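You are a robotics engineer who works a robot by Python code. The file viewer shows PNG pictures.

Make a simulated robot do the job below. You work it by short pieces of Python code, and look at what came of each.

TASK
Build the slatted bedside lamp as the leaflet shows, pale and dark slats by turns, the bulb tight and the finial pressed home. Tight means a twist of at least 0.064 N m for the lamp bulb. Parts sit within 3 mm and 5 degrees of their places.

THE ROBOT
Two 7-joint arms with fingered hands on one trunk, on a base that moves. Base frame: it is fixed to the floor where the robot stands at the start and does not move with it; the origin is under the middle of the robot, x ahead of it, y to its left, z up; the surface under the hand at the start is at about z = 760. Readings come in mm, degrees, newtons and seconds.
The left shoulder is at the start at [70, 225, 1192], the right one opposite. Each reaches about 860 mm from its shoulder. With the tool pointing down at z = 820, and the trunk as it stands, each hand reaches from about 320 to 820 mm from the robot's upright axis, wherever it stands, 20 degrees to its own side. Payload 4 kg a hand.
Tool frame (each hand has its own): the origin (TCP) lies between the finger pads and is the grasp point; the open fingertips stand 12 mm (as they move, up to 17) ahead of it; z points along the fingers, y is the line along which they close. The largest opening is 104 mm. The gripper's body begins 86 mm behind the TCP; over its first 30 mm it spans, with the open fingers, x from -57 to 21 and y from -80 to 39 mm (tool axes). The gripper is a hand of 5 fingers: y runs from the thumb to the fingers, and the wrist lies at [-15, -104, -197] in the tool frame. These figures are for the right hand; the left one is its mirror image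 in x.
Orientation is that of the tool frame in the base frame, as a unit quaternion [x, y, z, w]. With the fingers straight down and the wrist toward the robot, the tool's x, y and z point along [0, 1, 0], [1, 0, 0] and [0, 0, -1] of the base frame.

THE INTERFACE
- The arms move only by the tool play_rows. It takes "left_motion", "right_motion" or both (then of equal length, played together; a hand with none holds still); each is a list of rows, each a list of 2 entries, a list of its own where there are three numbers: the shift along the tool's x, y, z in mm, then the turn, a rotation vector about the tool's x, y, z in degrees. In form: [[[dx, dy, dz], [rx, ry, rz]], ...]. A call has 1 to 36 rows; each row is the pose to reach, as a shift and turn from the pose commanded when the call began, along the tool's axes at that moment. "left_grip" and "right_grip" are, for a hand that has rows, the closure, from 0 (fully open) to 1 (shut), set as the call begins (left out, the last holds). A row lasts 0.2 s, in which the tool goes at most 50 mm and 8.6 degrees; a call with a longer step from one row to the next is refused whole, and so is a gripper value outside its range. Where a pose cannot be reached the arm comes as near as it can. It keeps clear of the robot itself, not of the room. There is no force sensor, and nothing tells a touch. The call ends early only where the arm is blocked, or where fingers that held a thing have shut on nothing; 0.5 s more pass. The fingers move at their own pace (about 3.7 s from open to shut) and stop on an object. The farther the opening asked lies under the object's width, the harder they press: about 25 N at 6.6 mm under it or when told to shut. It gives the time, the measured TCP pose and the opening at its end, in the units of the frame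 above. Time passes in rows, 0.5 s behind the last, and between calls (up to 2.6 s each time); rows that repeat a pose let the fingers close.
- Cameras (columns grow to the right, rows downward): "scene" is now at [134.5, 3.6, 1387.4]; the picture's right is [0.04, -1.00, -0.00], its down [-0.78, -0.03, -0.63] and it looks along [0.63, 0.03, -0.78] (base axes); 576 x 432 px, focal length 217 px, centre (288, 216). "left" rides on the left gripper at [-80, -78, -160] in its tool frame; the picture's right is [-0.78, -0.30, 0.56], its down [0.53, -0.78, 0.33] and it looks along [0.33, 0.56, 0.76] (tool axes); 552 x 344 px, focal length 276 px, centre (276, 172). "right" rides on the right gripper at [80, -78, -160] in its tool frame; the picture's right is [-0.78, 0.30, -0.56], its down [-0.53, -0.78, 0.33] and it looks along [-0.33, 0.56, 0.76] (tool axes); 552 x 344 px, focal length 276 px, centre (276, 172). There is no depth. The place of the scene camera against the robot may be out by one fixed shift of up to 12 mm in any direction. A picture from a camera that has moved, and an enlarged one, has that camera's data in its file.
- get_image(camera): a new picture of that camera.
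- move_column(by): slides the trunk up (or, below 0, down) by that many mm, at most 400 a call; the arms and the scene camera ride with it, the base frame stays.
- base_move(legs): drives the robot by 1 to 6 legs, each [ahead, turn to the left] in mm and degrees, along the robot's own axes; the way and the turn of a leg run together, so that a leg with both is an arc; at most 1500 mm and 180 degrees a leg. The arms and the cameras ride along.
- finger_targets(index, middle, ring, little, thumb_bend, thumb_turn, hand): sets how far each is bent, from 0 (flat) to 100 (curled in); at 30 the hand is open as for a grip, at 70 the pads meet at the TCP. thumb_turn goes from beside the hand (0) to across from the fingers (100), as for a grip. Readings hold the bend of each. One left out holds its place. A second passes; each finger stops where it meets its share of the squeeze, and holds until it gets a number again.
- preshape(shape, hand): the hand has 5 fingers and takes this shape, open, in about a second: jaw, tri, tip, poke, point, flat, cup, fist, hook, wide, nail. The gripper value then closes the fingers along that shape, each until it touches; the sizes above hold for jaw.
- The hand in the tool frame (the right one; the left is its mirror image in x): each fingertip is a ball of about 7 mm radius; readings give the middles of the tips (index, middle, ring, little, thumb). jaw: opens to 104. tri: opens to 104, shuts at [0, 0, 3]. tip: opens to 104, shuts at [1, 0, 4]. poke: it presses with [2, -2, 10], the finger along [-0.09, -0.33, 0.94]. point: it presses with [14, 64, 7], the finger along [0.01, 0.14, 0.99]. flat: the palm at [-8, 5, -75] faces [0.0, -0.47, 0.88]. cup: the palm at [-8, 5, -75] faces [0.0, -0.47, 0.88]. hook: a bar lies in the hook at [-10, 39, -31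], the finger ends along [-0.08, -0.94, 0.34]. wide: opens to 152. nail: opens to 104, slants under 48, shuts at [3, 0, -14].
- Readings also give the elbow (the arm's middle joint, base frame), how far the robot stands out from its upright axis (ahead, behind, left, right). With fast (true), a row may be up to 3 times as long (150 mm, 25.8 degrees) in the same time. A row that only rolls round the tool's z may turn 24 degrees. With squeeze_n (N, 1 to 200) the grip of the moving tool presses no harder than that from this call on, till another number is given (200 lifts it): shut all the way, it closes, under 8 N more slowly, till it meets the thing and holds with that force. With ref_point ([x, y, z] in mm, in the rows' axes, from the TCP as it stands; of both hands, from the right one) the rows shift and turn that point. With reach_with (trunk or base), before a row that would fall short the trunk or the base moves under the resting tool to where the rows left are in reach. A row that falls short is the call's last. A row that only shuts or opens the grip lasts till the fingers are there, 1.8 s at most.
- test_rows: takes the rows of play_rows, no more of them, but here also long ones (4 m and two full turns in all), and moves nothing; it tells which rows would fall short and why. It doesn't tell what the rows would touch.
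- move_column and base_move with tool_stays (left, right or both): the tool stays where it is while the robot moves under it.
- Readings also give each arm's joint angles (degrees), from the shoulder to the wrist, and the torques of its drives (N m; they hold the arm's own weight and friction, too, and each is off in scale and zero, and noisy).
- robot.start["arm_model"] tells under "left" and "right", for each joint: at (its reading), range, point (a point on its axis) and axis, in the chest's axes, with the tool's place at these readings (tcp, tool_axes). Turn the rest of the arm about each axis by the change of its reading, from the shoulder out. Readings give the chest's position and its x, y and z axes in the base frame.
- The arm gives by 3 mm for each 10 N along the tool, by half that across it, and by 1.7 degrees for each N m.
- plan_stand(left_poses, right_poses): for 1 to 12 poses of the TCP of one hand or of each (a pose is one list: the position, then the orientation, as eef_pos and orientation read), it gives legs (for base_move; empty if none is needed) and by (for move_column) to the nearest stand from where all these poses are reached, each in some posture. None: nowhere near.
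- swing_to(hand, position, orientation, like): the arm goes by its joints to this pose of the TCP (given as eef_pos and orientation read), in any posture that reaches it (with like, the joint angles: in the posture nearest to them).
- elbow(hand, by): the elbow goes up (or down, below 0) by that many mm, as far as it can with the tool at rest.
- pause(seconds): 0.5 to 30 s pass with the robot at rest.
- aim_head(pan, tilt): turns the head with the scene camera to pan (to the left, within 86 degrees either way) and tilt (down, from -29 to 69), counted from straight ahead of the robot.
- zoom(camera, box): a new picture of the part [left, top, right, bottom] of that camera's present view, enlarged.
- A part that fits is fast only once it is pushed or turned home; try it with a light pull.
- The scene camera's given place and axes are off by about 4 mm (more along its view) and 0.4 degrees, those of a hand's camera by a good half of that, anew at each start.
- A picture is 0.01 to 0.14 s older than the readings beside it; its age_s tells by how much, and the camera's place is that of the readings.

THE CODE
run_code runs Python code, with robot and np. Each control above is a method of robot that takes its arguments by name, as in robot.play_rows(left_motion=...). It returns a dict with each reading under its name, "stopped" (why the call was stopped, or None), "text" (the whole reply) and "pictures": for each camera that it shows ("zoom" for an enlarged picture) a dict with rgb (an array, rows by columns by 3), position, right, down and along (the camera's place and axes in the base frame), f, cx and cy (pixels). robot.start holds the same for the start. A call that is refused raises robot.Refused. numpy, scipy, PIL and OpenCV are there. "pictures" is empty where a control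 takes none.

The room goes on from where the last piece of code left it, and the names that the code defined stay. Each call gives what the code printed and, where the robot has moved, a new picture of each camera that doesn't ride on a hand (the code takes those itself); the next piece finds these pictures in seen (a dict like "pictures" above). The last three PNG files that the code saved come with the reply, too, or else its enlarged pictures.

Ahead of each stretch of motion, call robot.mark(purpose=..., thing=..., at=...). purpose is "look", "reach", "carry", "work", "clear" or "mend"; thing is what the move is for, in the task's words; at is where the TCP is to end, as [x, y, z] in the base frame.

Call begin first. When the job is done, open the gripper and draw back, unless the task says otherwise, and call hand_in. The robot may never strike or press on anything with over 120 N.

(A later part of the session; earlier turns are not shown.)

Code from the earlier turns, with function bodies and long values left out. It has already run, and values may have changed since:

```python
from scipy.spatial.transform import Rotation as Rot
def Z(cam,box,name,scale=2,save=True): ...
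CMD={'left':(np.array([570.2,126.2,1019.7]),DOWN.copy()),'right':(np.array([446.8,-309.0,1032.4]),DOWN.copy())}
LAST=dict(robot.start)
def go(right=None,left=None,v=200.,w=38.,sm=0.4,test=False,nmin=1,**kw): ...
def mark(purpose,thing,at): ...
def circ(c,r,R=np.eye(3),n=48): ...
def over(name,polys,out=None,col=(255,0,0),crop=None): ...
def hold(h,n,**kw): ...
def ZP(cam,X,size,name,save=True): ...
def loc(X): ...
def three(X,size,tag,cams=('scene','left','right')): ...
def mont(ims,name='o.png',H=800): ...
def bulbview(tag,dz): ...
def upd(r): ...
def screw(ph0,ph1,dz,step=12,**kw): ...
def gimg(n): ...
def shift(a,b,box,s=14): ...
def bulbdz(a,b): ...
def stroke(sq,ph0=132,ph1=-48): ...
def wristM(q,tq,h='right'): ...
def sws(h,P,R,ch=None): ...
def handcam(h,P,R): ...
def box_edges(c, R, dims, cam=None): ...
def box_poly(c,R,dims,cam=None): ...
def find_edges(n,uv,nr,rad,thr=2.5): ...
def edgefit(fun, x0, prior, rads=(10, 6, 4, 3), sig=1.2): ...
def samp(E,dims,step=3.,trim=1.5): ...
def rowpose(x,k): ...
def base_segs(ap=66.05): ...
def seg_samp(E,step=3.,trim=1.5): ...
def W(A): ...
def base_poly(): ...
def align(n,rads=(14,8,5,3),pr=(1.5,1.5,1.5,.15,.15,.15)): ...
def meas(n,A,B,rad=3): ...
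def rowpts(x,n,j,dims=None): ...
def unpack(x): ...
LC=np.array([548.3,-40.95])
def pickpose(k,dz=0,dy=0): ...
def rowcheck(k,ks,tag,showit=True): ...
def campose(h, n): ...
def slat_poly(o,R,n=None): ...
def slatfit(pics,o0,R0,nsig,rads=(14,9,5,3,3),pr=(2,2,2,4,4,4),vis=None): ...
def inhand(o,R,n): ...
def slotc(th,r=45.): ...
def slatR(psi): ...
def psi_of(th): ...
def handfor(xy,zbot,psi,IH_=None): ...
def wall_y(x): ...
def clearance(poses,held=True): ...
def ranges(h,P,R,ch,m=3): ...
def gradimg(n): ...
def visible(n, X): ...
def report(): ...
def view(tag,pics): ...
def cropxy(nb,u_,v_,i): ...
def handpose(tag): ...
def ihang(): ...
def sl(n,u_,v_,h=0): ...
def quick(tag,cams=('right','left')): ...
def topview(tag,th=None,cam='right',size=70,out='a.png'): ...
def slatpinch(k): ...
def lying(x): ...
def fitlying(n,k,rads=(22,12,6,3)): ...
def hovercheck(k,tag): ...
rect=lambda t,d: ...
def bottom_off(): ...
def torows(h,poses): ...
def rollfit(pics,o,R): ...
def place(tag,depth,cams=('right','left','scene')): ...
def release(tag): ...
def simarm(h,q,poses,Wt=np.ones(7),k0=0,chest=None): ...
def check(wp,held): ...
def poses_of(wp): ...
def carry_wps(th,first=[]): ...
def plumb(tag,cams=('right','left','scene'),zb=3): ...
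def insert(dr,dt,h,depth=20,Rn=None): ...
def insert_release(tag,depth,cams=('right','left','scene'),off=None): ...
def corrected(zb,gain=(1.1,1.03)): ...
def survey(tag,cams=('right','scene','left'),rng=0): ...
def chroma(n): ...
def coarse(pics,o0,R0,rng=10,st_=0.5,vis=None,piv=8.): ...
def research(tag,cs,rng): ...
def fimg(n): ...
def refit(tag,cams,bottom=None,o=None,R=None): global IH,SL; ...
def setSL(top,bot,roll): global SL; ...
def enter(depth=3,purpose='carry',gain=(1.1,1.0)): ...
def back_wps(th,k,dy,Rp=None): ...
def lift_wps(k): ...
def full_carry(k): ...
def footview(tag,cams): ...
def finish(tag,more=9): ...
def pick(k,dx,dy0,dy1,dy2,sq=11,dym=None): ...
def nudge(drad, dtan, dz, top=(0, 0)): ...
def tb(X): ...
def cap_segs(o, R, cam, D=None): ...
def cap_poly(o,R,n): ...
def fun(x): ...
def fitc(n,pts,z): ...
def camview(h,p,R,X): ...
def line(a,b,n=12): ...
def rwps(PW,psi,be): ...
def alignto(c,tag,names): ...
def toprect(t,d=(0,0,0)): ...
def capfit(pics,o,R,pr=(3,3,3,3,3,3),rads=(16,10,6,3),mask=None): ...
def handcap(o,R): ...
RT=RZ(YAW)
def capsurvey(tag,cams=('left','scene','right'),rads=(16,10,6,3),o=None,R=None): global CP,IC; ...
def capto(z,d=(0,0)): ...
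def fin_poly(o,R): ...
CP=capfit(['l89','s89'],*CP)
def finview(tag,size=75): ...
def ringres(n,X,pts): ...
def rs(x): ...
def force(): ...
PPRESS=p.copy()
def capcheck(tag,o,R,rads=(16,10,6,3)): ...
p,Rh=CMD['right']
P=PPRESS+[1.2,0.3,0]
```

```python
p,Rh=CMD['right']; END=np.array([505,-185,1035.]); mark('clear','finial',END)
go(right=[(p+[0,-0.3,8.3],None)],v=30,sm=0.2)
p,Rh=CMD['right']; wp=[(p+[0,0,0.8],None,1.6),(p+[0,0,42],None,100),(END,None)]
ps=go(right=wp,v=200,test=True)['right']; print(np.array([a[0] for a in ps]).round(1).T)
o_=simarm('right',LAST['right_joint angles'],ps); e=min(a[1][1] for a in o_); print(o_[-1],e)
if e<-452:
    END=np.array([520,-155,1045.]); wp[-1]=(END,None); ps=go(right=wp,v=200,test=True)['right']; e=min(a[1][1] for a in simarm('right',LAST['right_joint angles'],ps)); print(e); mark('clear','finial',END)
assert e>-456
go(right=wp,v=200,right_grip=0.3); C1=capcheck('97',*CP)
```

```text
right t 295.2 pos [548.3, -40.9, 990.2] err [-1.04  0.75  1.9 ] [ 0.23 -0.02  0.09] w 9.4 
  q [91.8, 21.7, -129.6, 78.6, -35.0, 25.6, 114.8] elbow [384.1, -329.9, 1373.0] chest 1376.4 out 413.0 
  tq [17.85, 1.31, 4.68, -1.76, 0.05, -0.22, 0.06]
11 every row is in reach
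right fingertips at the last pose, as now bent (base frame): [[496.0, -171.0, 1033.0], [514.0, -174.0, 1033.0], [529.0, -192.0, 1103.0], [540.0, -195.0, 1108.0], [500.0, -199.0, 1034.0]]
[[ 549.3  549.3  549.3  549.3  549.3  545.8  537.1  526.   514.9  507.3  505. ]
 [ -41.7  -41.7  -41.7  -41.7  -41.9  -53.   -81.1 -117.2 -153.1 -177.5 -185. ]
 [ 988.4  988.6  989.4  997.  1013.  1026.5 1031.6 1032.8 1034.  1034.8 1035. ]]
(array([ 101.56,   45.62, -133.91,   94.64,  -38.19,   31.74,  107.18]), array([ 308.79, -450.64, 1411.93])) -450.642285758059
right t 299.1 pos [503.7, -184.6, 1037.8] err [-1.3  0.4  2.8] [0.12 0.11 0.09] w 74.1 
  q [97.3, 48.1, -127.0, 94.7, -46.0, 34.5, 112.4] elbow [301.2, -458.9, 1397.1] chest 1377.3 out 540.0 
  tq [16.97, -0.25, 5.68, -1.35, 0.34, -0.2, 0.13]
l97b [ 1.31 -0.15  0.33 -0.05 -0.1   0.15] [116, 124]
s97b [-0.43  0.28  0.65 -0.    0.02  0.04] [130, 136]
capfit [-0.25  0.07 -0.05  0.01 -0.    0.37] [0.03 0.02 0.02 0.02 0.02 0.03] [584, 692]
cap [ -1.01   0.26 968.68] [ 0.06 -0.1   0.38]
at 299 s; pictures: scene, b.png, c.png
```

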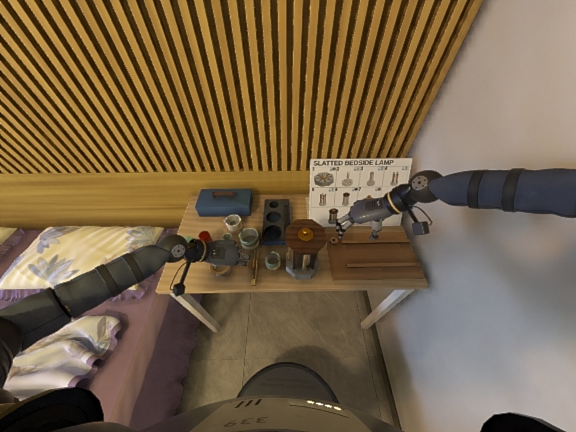

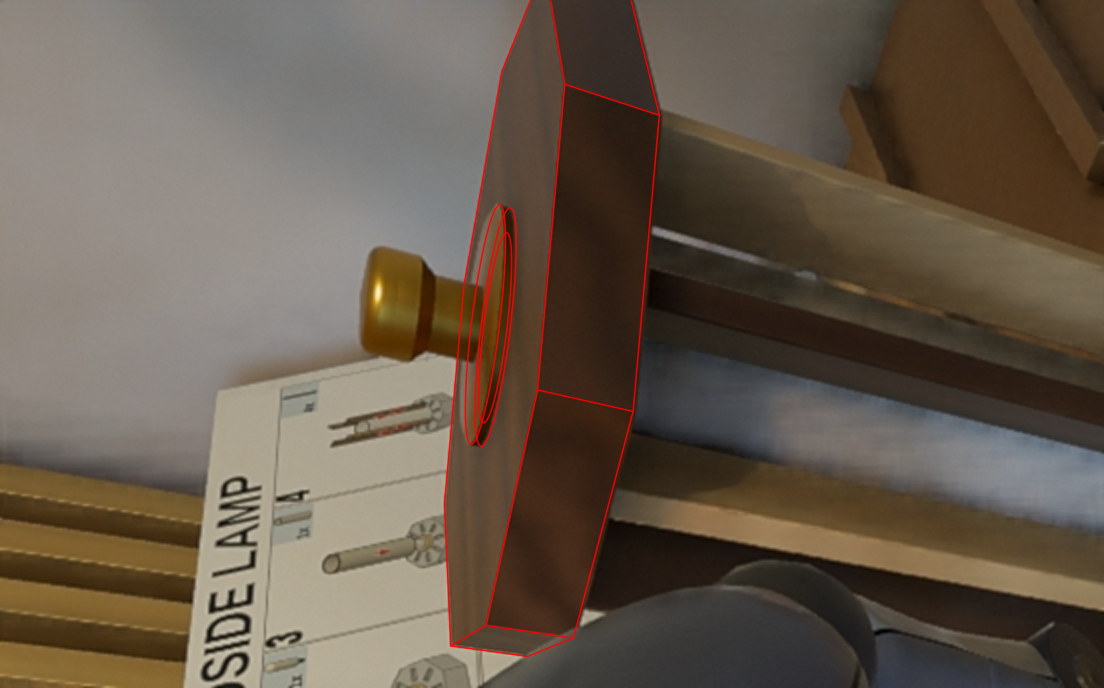

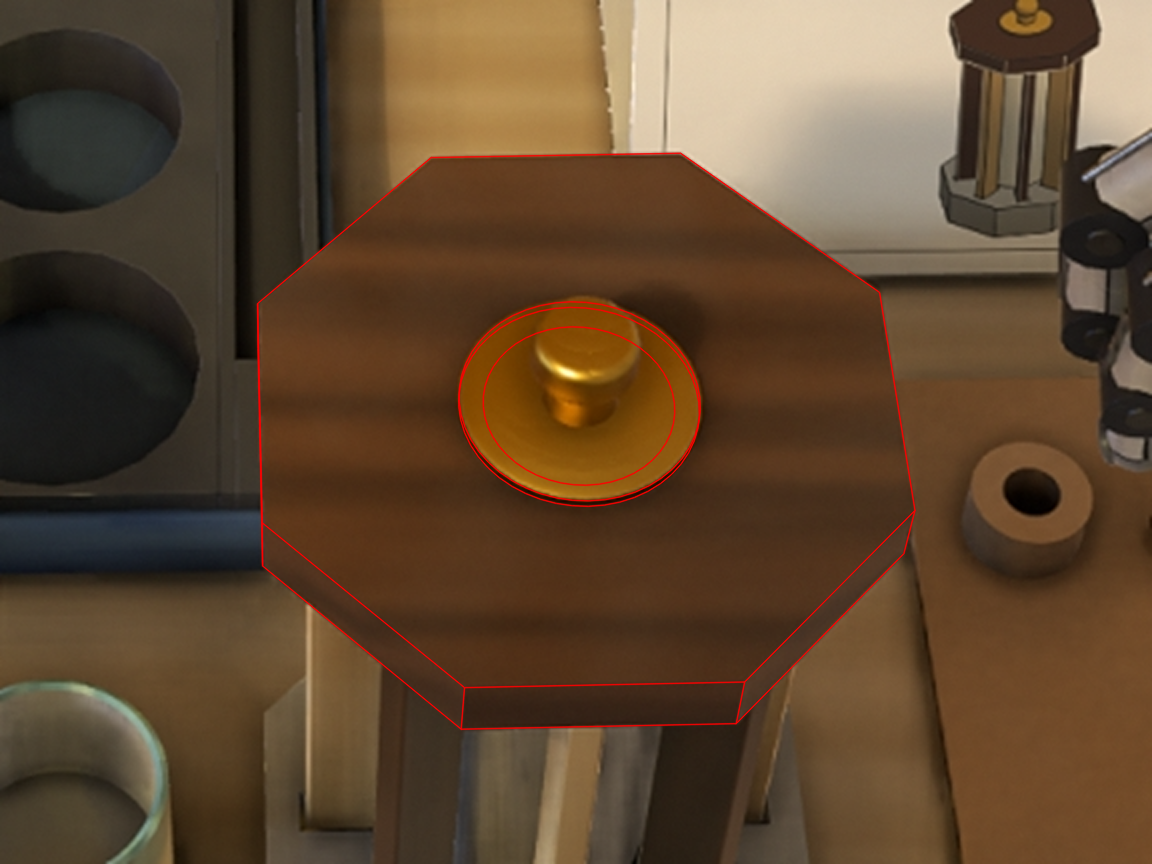

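```python
ZP('left',[*LC,880],190,'l98'); Z('scene',[150,130,440,320],'s98'); ZP('right',[*LC,900],230,'r98'); print(LAST['stands out'],wall_y(301))
```

```text
[570.0, 270.0, 553.0, 540.0] -549.602
at 299 s; pictures: l98.png, s98.png, r98.png
```

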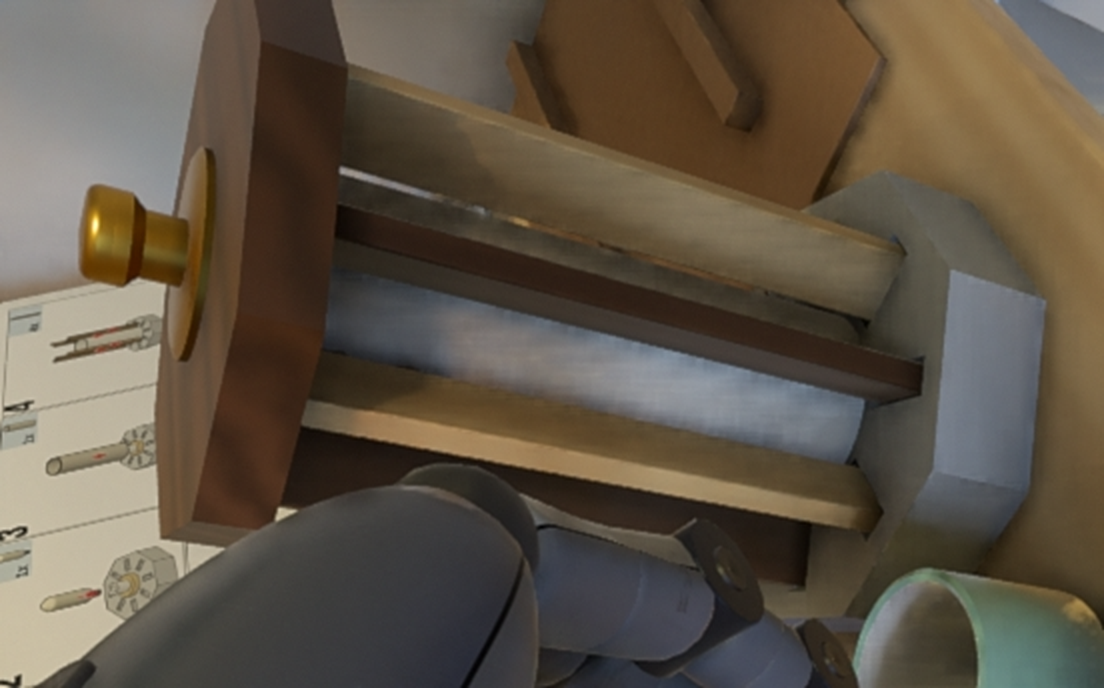

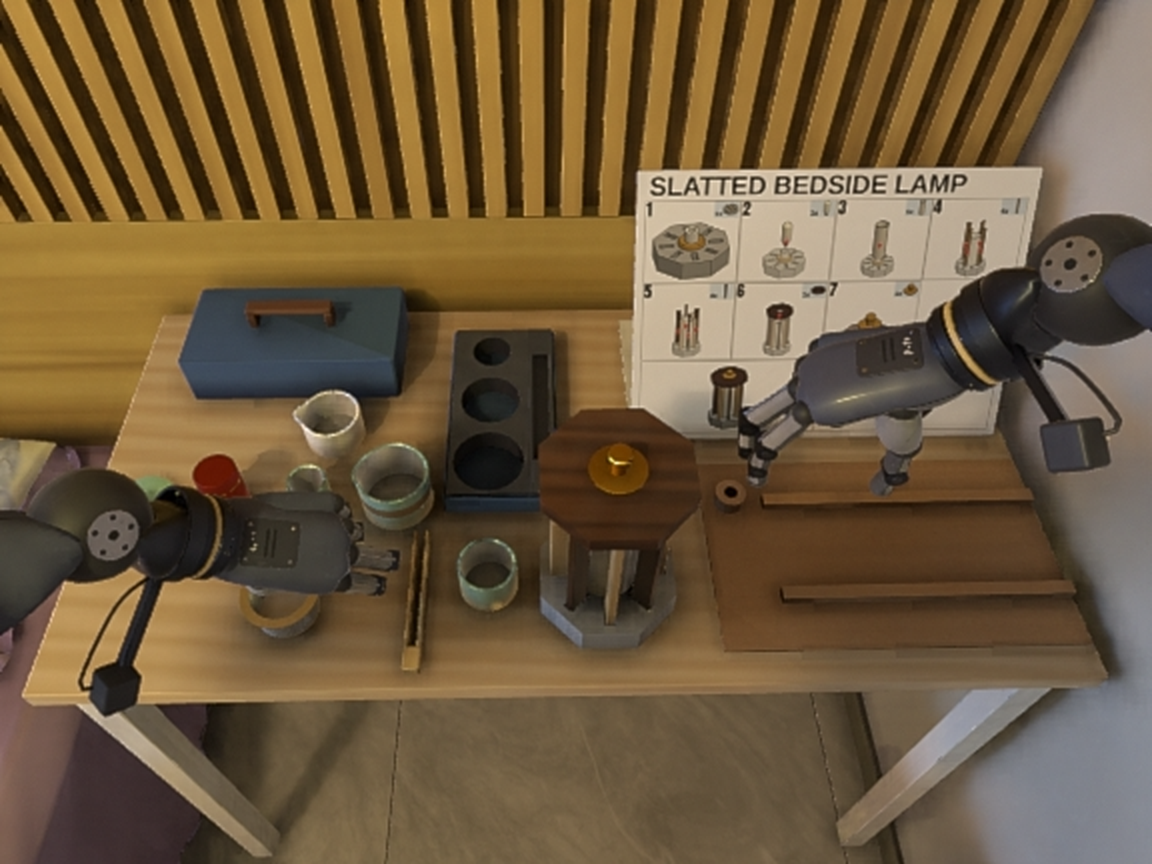

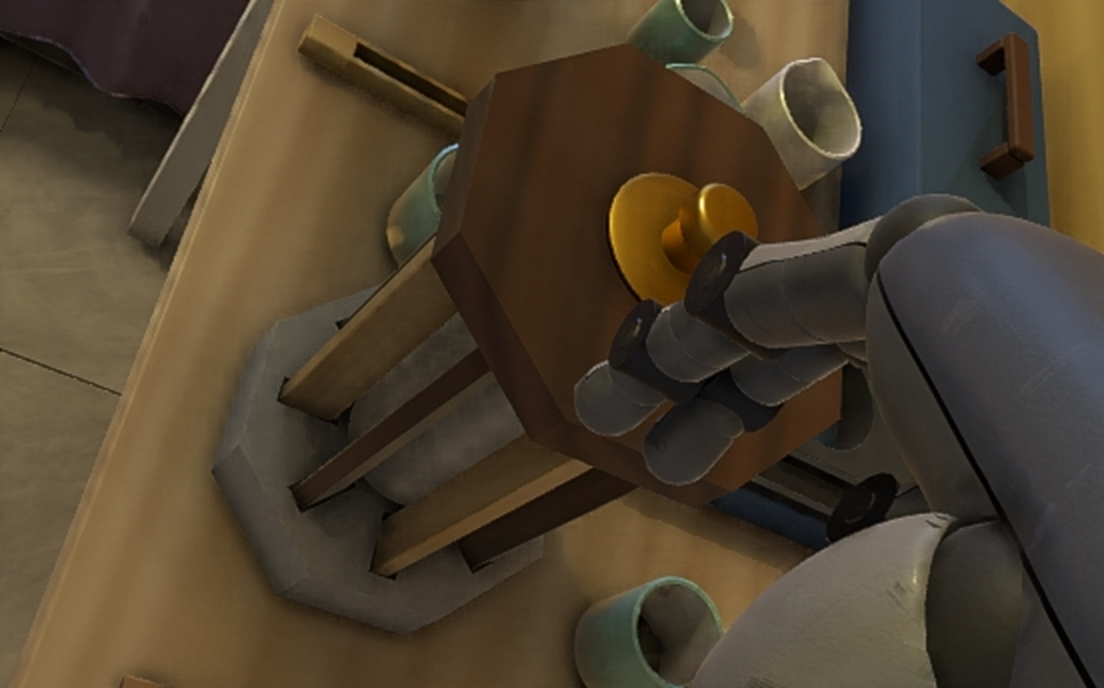

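Request:
hand_in()

```text
Handed in.
```

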